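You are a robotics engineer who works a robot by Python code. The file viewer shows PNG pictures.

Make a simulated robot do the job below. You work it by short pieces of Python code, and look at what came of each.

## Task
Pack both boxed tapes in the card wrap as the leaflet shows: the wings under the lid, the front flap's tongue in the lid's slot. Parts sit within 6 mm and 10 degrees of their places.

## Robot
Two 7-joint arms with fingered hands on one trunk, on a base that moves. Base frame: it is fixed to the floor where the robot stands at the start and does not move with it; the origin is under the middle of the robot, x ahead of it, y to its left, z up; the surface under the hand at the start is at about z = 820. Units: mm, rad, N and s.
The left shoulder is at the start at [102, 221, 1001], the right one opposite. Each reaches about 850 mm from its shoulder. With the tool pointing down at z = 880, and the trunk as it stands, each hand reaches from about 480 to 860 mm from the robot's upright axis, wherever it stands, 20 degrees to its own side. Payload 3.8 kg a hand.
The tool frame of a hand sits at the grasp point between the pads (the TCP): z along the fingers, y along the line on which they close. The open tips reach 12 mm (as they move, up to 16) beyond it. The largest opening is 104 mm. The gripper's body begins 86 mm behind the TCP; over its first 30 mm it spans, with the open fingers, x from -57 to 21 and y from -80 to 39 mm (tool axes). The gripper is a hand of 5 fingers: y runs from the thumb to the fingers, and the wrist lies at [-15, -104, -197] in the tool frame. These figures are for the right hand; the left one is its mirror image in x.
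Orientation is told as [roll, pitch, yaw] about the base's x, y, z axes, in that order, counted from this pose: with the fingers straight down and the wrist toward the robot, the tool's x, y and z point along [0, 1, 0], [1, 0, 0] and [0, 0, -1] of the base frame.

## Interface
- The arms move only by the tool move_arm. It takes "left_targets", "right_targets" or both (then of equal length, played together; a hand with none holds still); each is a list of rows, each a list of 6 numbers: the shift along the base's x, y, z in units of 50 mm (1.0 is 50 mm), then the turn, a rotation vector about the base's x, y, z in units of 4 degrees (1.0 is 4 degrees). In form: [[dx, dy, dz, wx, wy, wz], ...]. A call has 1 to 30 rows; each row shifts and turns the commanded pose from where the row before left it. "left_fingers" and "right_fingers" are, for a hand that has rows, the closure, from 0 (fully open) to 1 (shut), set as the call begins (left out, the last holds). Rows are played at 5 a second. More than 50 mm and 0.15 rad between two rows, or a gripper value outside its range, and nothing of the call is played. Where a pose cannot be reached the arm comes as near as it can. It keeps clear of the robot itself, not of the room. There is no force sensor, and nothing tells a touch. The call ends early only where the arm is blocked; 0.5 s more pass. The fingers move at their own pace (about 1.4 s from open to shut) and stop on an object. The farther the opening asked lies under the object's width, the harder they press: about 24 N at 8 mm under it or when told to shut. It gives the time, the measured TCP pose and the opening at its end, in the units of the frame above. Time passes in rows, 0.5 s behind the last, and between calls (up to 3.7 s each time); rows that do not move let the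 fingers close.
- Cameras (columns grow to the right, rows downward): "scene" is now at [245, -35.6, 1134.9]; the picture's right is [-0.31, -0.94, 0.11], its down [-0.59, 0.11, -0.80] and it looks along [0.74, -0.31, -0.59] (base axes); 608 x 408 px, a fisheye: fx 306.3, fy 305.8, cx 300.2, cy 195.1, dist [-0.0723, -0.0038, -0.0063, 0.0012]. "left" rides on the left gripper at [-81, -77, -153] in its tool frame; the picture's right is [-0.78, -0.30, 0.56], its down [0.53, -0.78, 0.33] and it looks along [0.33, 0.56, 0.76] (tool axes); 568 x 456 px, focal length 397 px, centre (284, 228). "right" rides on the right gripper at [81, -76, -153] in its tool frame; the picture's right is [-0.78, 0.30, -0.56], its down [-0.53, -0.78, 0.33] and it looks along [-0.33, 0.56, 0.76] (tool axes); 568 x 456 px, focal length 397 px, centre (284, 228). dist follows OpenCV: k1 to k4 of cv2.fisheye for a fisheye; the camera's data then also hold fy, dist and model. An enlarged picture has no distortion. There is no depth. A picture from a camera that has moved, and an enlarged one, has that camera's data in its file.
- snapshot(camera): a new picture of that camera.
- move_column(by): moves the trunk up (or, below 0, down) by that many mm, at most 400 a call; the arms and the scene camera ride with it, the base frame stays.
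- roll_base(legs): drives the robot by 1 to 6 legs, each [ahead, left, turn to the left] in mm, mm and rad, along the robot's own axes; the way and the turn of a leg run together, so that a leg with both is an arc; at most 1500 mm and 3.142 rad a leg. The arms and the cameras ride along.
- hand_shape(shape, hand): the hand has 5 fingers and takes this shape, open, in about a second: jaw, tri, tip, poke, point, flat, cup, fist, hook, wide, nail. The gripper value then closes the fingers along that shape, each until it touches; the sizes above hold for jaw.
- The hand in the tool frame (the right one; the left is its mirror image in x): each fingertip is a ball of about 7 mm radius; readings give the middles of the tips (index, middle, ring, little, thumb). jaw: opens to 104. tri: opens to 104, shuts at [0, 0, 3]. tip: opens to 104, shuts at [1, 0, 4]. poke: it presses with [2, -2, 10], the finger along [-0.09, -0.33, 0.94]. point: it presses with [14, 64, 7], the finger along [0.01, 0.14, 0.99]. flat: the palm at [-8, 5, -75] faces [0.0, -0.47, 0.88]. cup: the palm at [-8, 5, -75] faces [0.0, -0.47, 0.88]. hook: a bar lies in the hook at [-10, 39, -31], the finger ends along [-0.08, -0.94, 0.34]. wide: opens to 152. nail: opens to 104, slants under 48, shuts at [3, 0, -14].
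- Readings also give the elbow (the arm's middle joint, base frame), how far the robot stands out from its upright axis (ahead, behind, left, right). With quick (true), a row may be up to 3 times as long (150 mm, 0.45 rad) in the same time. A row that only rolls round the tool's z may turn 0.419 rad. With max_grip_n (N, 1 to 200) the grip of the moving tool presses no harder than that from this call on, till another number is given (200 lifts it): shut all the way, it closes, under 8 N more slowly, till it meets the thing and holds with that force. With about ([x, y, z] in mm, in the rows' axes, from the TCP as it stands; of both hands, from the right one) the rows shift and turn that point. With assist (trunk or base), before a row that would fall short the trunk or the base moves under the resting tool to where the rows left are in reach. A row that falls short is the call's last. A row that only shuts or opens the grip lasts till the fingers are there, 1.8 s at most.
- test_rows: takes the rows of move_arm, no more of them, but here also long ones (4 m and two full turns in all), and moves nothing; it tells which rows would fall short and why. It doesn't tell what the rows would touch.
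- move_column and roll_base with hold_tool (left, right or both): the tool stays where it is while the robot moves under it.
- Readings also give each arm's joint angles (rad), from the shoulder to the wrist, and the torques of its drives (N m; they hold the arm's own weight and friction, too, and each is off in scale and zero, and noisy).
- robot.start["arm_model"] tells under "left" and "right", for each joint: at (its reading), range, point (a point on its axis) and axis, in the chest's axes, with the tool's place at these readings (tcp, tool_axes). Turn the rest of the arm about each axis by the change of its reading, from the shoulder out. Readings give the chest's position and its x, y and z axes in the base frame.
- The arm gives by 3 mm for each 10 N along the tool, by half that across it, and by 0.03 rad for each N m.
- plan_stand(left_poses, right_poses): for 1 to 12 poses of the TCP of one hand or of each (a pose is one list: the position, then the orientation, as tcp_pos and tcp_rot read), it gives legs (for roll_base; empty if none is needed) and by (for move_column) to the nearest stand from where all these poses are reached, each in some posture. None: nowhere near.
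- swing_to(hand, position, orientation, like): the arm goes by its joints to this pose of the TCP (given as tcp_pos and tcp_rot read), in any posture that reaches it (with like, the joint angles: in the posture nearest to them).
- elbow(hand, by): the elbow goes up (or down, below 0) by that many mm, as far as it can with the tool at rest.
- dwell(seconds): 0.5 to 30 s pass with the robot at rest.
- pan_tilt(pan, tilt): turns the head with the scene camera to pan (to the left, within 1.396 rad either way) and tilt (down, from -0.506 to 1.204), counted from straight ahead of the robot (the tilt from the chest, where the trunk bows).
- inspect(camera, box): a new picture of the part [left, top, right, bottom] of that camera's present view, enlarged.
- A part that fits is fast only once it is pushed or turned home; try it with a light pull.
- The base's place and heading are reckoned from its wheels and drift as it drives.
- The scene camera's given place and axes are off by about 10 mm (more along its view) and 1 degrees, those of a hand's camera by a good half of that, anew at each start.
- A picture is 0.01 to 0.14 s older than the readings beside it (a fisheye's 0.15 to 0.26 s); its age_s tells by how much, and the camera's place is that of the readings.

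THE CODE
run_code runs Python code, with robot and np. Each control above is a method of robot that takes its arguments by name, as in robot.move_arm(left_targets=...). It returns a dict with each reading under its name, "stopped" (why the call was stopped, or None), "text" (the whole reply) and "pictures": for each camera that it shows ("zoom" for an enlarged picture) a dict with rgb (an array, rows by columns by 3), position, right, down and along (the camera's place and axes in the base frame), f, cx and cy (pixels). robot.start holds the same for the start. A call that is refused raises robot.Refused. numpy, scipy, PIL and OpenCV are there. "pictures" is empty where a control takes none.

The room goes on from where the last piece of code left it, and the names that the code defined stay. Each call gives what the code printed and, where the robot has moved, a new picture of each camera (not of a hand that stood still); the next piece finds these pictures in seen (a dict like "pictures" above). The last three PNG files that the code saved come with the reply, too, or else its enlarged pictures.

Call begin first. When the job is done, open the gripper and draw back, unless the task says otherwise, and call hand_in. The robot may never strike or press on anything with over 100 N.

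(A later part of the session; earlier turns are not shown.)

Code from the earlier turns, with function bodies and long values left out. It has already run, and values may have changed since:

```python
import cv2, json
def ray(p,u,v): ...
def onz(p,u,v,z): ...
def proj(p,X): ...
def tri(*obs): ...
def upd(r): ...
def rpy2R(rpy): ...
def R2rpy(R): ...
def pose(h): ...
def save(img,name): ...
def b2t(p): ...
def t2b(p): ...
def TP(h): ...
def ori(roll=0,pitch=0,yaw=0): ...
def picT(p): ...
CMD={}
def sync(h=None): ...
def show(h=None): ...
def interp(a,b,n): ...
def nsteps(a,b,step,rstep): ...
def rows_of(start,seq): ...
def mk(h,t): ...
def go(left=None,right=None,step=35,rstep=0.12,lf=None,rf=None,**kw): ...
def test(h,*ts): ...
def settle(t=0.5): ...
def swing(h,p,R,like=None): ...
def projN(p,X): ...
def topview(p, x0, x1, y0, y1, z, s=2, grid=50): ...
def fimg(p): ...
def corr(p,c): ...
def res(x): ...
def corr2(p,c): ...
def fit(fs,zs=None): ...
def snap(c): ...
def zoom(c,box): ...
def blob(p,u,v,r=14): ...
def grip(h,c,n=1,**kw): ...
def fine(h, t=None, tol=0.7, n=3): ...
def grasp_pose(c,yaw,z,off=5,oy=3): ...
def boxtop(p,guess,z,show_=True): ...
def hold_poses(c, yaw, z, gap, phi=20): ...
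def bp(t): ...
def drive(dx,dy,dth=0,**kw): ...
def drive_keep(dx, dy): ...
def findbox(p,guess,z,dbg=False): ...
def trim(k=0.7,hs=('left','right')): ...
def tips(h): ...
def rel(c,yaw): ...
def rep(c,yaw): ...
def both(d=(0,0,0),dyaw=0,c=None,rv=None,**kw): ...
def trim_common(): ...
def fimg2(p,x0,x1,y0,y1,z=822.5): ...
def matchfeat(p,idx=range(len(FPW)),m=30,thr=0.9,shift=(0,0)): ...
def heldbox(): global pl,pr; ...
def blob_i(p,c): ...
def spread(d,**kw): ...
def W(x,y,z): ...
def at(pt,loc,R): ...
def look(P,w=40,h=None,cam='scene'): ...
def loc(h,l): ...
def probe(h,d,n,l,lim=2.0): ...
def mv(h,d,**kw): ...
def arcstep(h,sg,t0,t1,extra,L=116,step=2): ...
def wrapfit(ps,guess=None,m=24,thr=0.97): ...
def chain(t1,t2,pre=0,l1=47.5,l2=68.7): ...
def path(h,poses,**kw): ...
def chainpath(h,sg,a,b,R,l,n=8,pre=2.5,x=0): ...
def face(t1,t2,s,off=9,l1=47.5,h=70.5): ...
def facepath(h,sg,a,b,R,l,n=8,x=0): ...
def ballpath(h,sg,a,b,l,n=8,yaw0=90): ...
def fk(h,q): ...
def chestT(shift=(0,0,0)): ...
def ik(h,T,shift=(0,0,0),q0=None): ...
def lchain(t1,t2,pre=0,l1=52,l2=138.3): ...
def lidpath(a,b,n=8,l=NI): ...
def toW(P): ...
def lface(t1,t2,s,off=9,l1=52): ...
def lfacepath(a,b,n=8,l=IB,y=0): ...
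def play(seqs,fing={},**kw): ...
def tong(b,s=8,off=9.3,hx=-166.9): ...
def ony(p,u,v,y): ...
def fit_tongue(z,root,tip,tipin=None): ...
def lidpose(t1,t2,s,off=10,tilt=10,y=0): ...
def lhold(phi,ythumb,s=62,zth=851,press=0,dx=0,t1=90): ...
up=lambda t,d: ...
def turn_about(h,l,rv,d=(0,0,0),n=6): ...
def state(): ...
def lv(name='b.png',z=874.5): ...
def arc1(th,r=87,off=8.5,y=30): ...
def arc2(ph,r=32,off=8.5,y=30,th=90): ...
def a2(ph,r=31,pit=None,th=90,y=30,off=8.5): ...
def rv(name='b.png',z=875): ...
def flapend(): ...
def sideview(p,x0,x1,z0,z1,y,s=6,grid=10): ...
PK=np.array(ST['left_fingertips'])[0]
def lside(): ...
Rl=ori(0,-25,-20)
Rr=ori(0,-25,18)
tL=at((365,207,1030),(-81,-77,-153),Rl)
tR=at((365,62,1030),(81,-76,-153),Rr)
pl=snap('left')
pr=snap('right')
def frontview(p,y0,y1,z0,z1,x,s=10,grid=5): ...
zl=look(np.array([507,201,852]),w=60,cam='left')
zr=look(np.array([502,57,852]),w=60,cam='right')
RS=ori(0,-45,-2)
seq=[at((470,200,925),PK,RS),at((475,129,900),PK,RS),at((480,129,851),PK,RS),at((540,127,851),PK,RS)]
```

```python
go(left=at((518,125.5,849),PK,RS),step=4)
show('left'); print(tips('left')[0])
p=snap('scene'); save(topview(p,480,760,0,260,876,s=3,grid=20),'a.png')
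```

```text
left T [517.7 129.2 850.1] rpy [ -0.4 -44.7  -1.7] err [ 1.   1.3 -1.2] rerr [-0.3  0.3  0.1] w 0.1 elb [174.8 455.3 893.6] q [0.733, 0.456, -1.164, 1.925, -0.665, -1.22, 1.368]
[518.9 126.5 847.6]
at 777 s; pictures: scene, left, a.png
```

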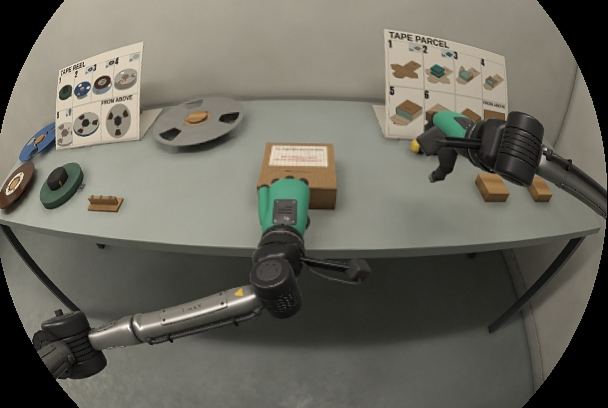

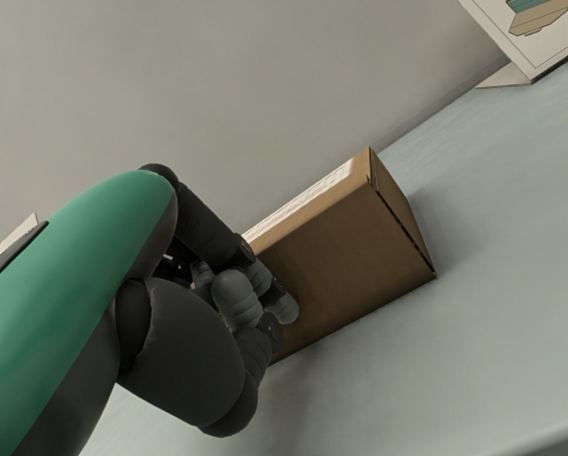

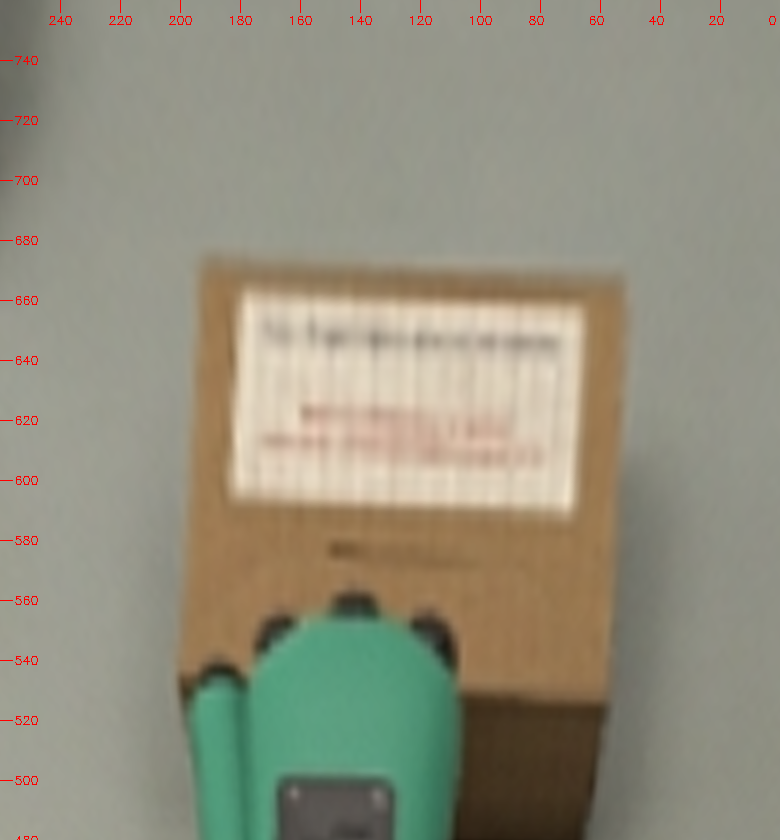

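```python
go(left=at((540,123,849),PK,RS),step=4)
go(left=at((515,126,853),PK,RS),step=9)
go(left=at((490,160,930),PK,RS),step=25)
A=((520,240,935),ori(0,-28,-40)); B=((590,275,915),ori(0,-36,-80))
print(test('left',A,B))
go(left=A); go(left=B)
show()
p=snap('left'); print(p['position'])
save(cv2.resize(p['rgb'],None,fx=2,fy=2,interpolation=cv2.INTER_CUBIC),'a.png')
zl=look(np.array([575,198,860]),w=90,cam='left'); save(sideview(zl,530,640,810,910,198,s=8),'b.png')
zs=look(np.array([615,124,860]),w=50); save(zs['rgb'],'c.png')
```

```text
every row is in reach
left fingertips at the last pose, as now bent (base frame): [[779.0, 279.0, 912.0], [794.0, 310.0, 949.0], [812.0, 314.0, 954.0], [824.0, 318.0, 958.0], [779.0, 308.0, 945.0]]
left T [590.6 276.1 913.4] rpy [  0.  -35.9 -80. ] err [ 0.6  1.1 -1.6] rerr [0.1 0.  0. ] w 0.1 elb [ 239.   509.3 1018.6] q [1.237, 0.668, -0.92, 0.976, 2.318, -1.239, -1.435]
right T [502.  -90.7 959. ] rpy [ -0.1 -20.2   0.1] err [ 2.  -0.7 -1. ] rerr [-0.1 -0.2  0. ] w 41.5 elb [ 128.4 -365.3 1114.2] q [1.693, 1.257, -1.555, 2.251, 0.62, -1.077, 1.237]
[476.2 410.1 996.5]
at 785 s; pictures: scene, left, a.png, b.png, c.png
```

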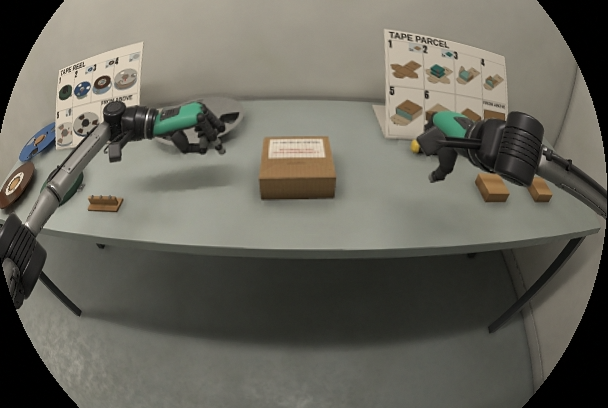

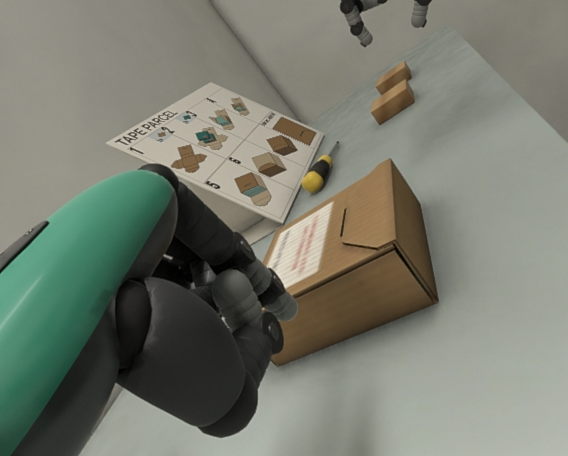

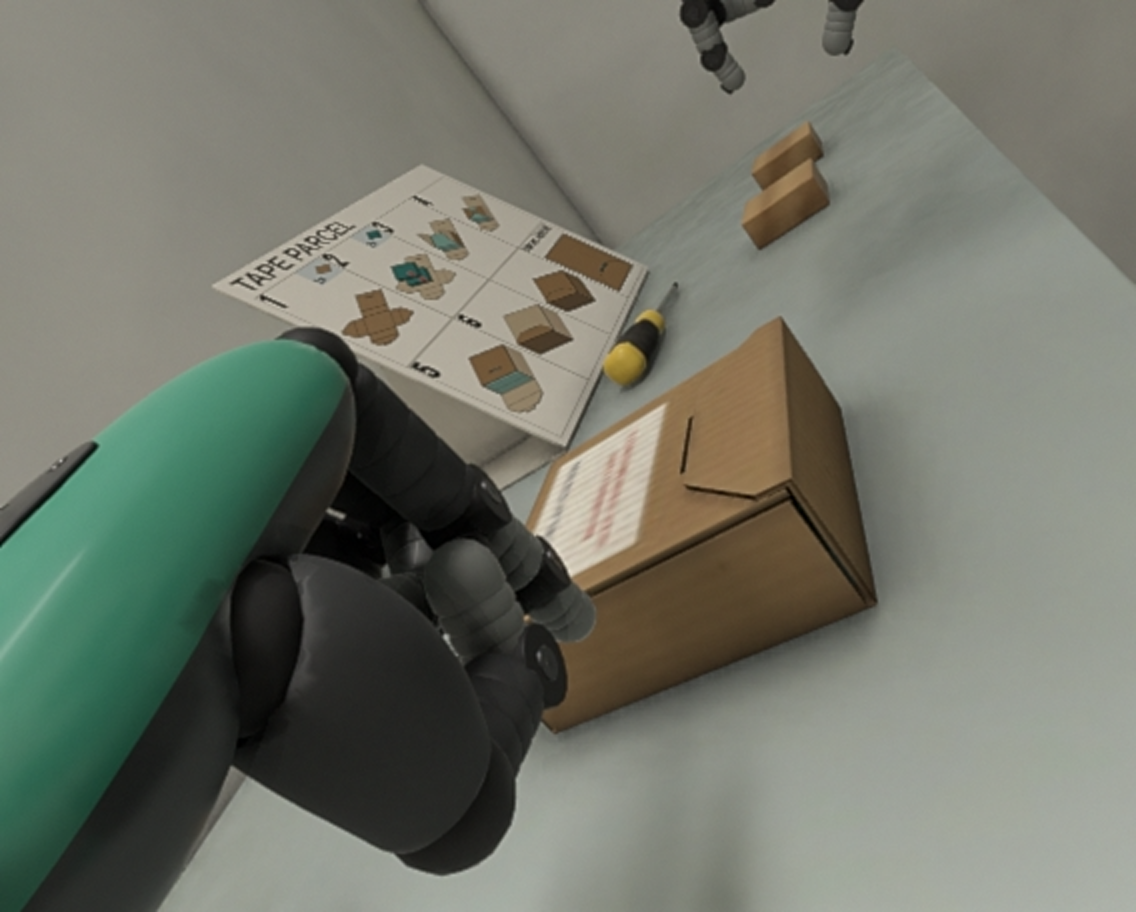

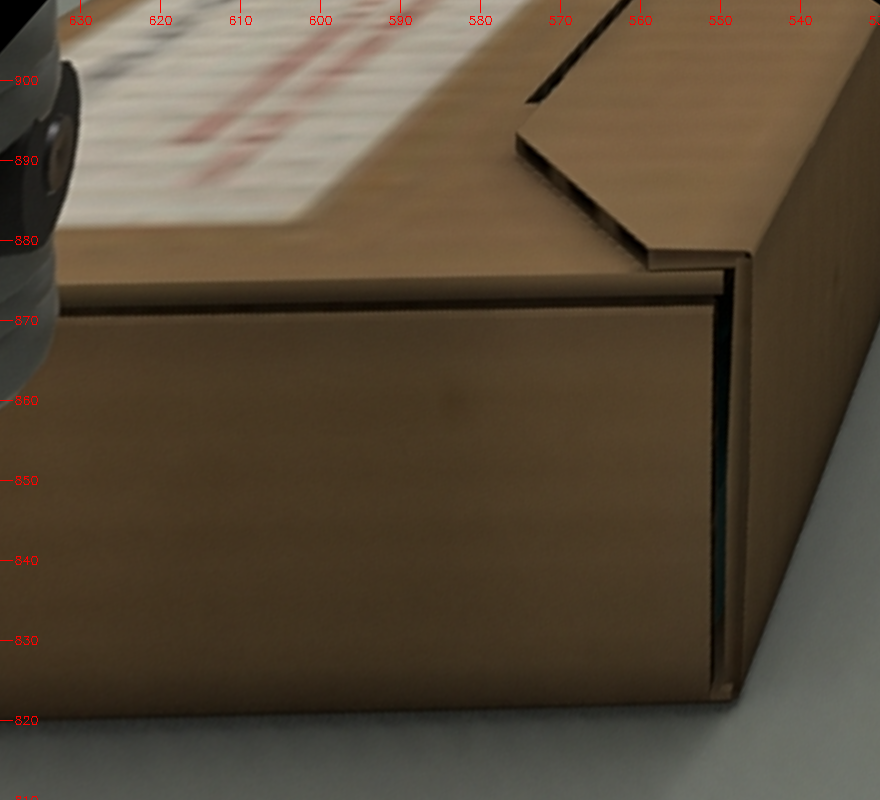

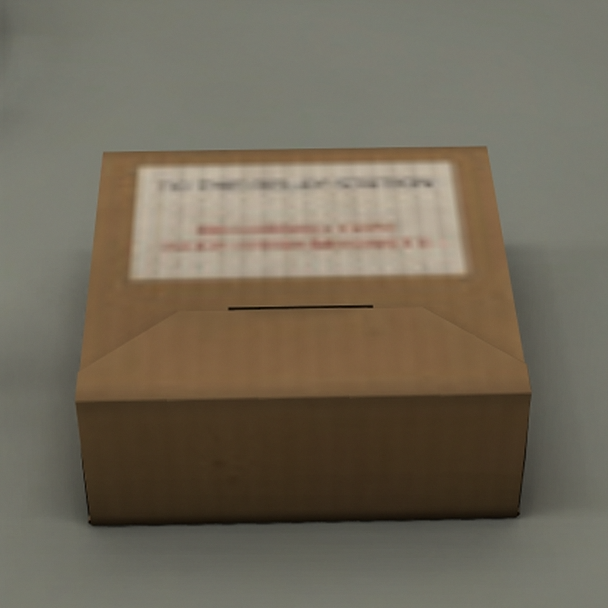

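```python
go(left=((520,320,960),ori(0,-25,-35)))
go(left=((470,370,990),ori(0,-20,0)),right=((470,-110,990),ori(0,-20,0)))
upd(robot.hand_shape(shape='jaw',hand='left')); upd(robot.hand_shape(shape='jaw',hand='right'))
sync(); go(left=CMD['left'][0]+np.array([0,0,2.]),right=CMD['right'][0]+np.array([0,0,2.]),lf=0,rf=0)
z0=look(np.array([615,124,860]),w=50)
settle(25)
z1=look(np.array([615,124,860]),w=50)
save(np.hstack([z0['rgb'],z1['rgb']]),'a.png')
show()
p=snap('scene')
save(np.vstack([cv2.resize(robot.start['pictures']['scene']['rgb'],None,fx=1.6,fy=1.6),cv2.resize(p['rgb'],None,fx=1.6,fy=1.6)]),'b.png')
```

```text
left T [472.5 370.7 991.1] rpy [ -0.2 -20.    0.2] err [ 1.  -1.7 -0.3] rerr [0. 0. 0.] w 99.4 elb [  92.7  634.1 1106.3] q [1.325, 1.415, -1.061, 2.368, 0.744, -1.134, 1.105]
right T [ 471.3 -110.   991.3] rpy [ -0.1 -20.2   0.1] err [ 0.5 -1.   0. ] rerr [0. 0. 0.] w 101.5 elb [  90.5 -377.1 1121.8] q [1.742, 1.393, -1.494, 2.356, 0.745, -1.096, 1.154]
at 816 s; pictures: scene, right, left, a.png, b.png
```

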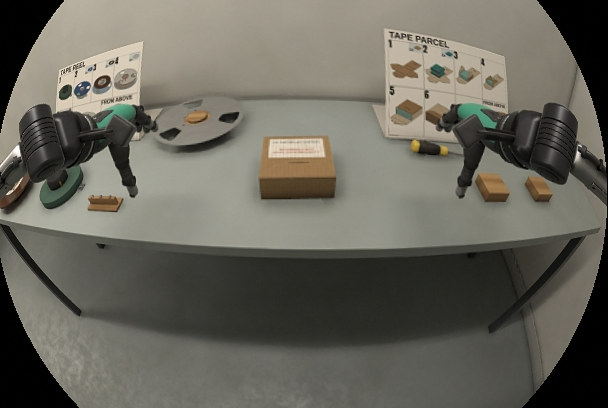

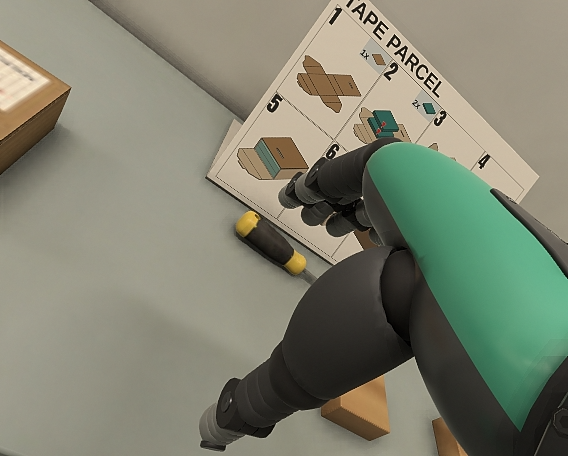

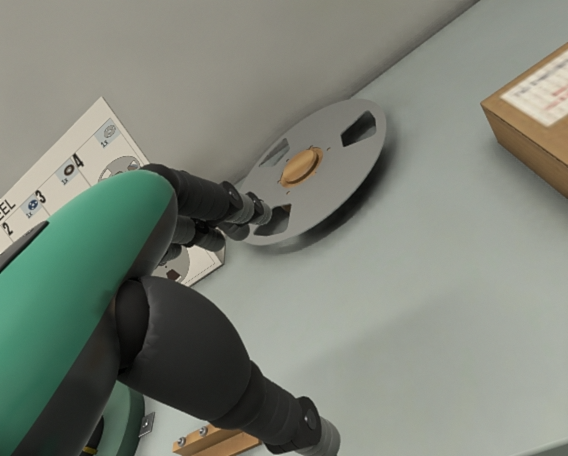

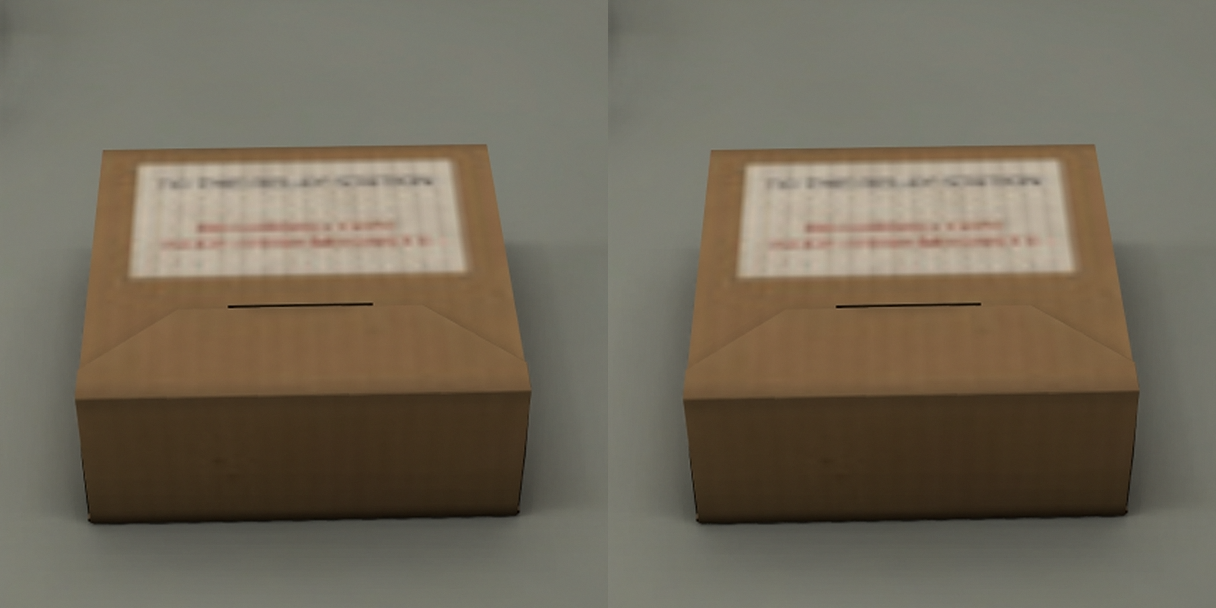

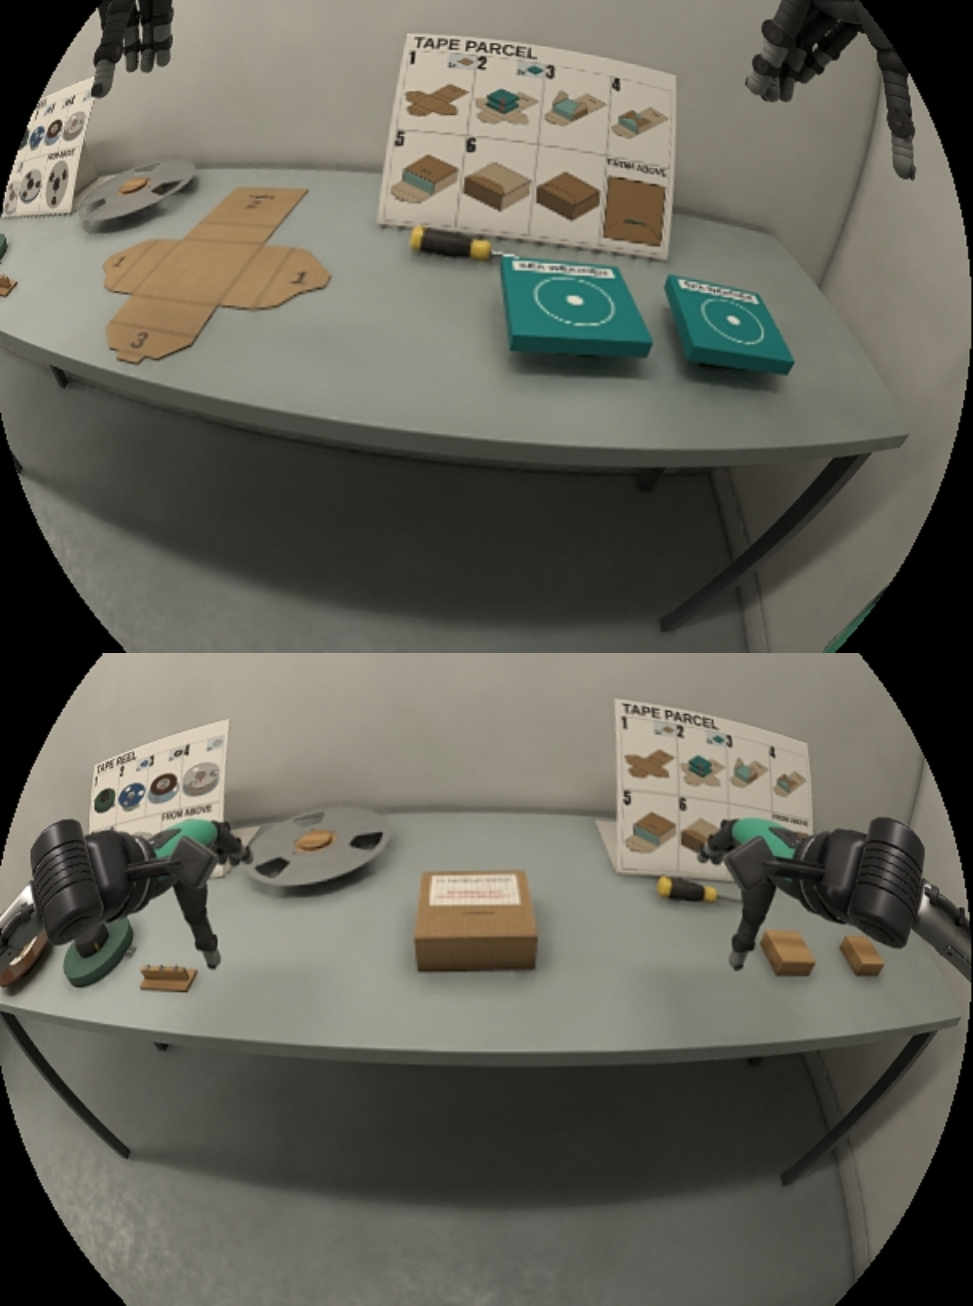

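Request:
hand_in()

```text
Handed in.
```

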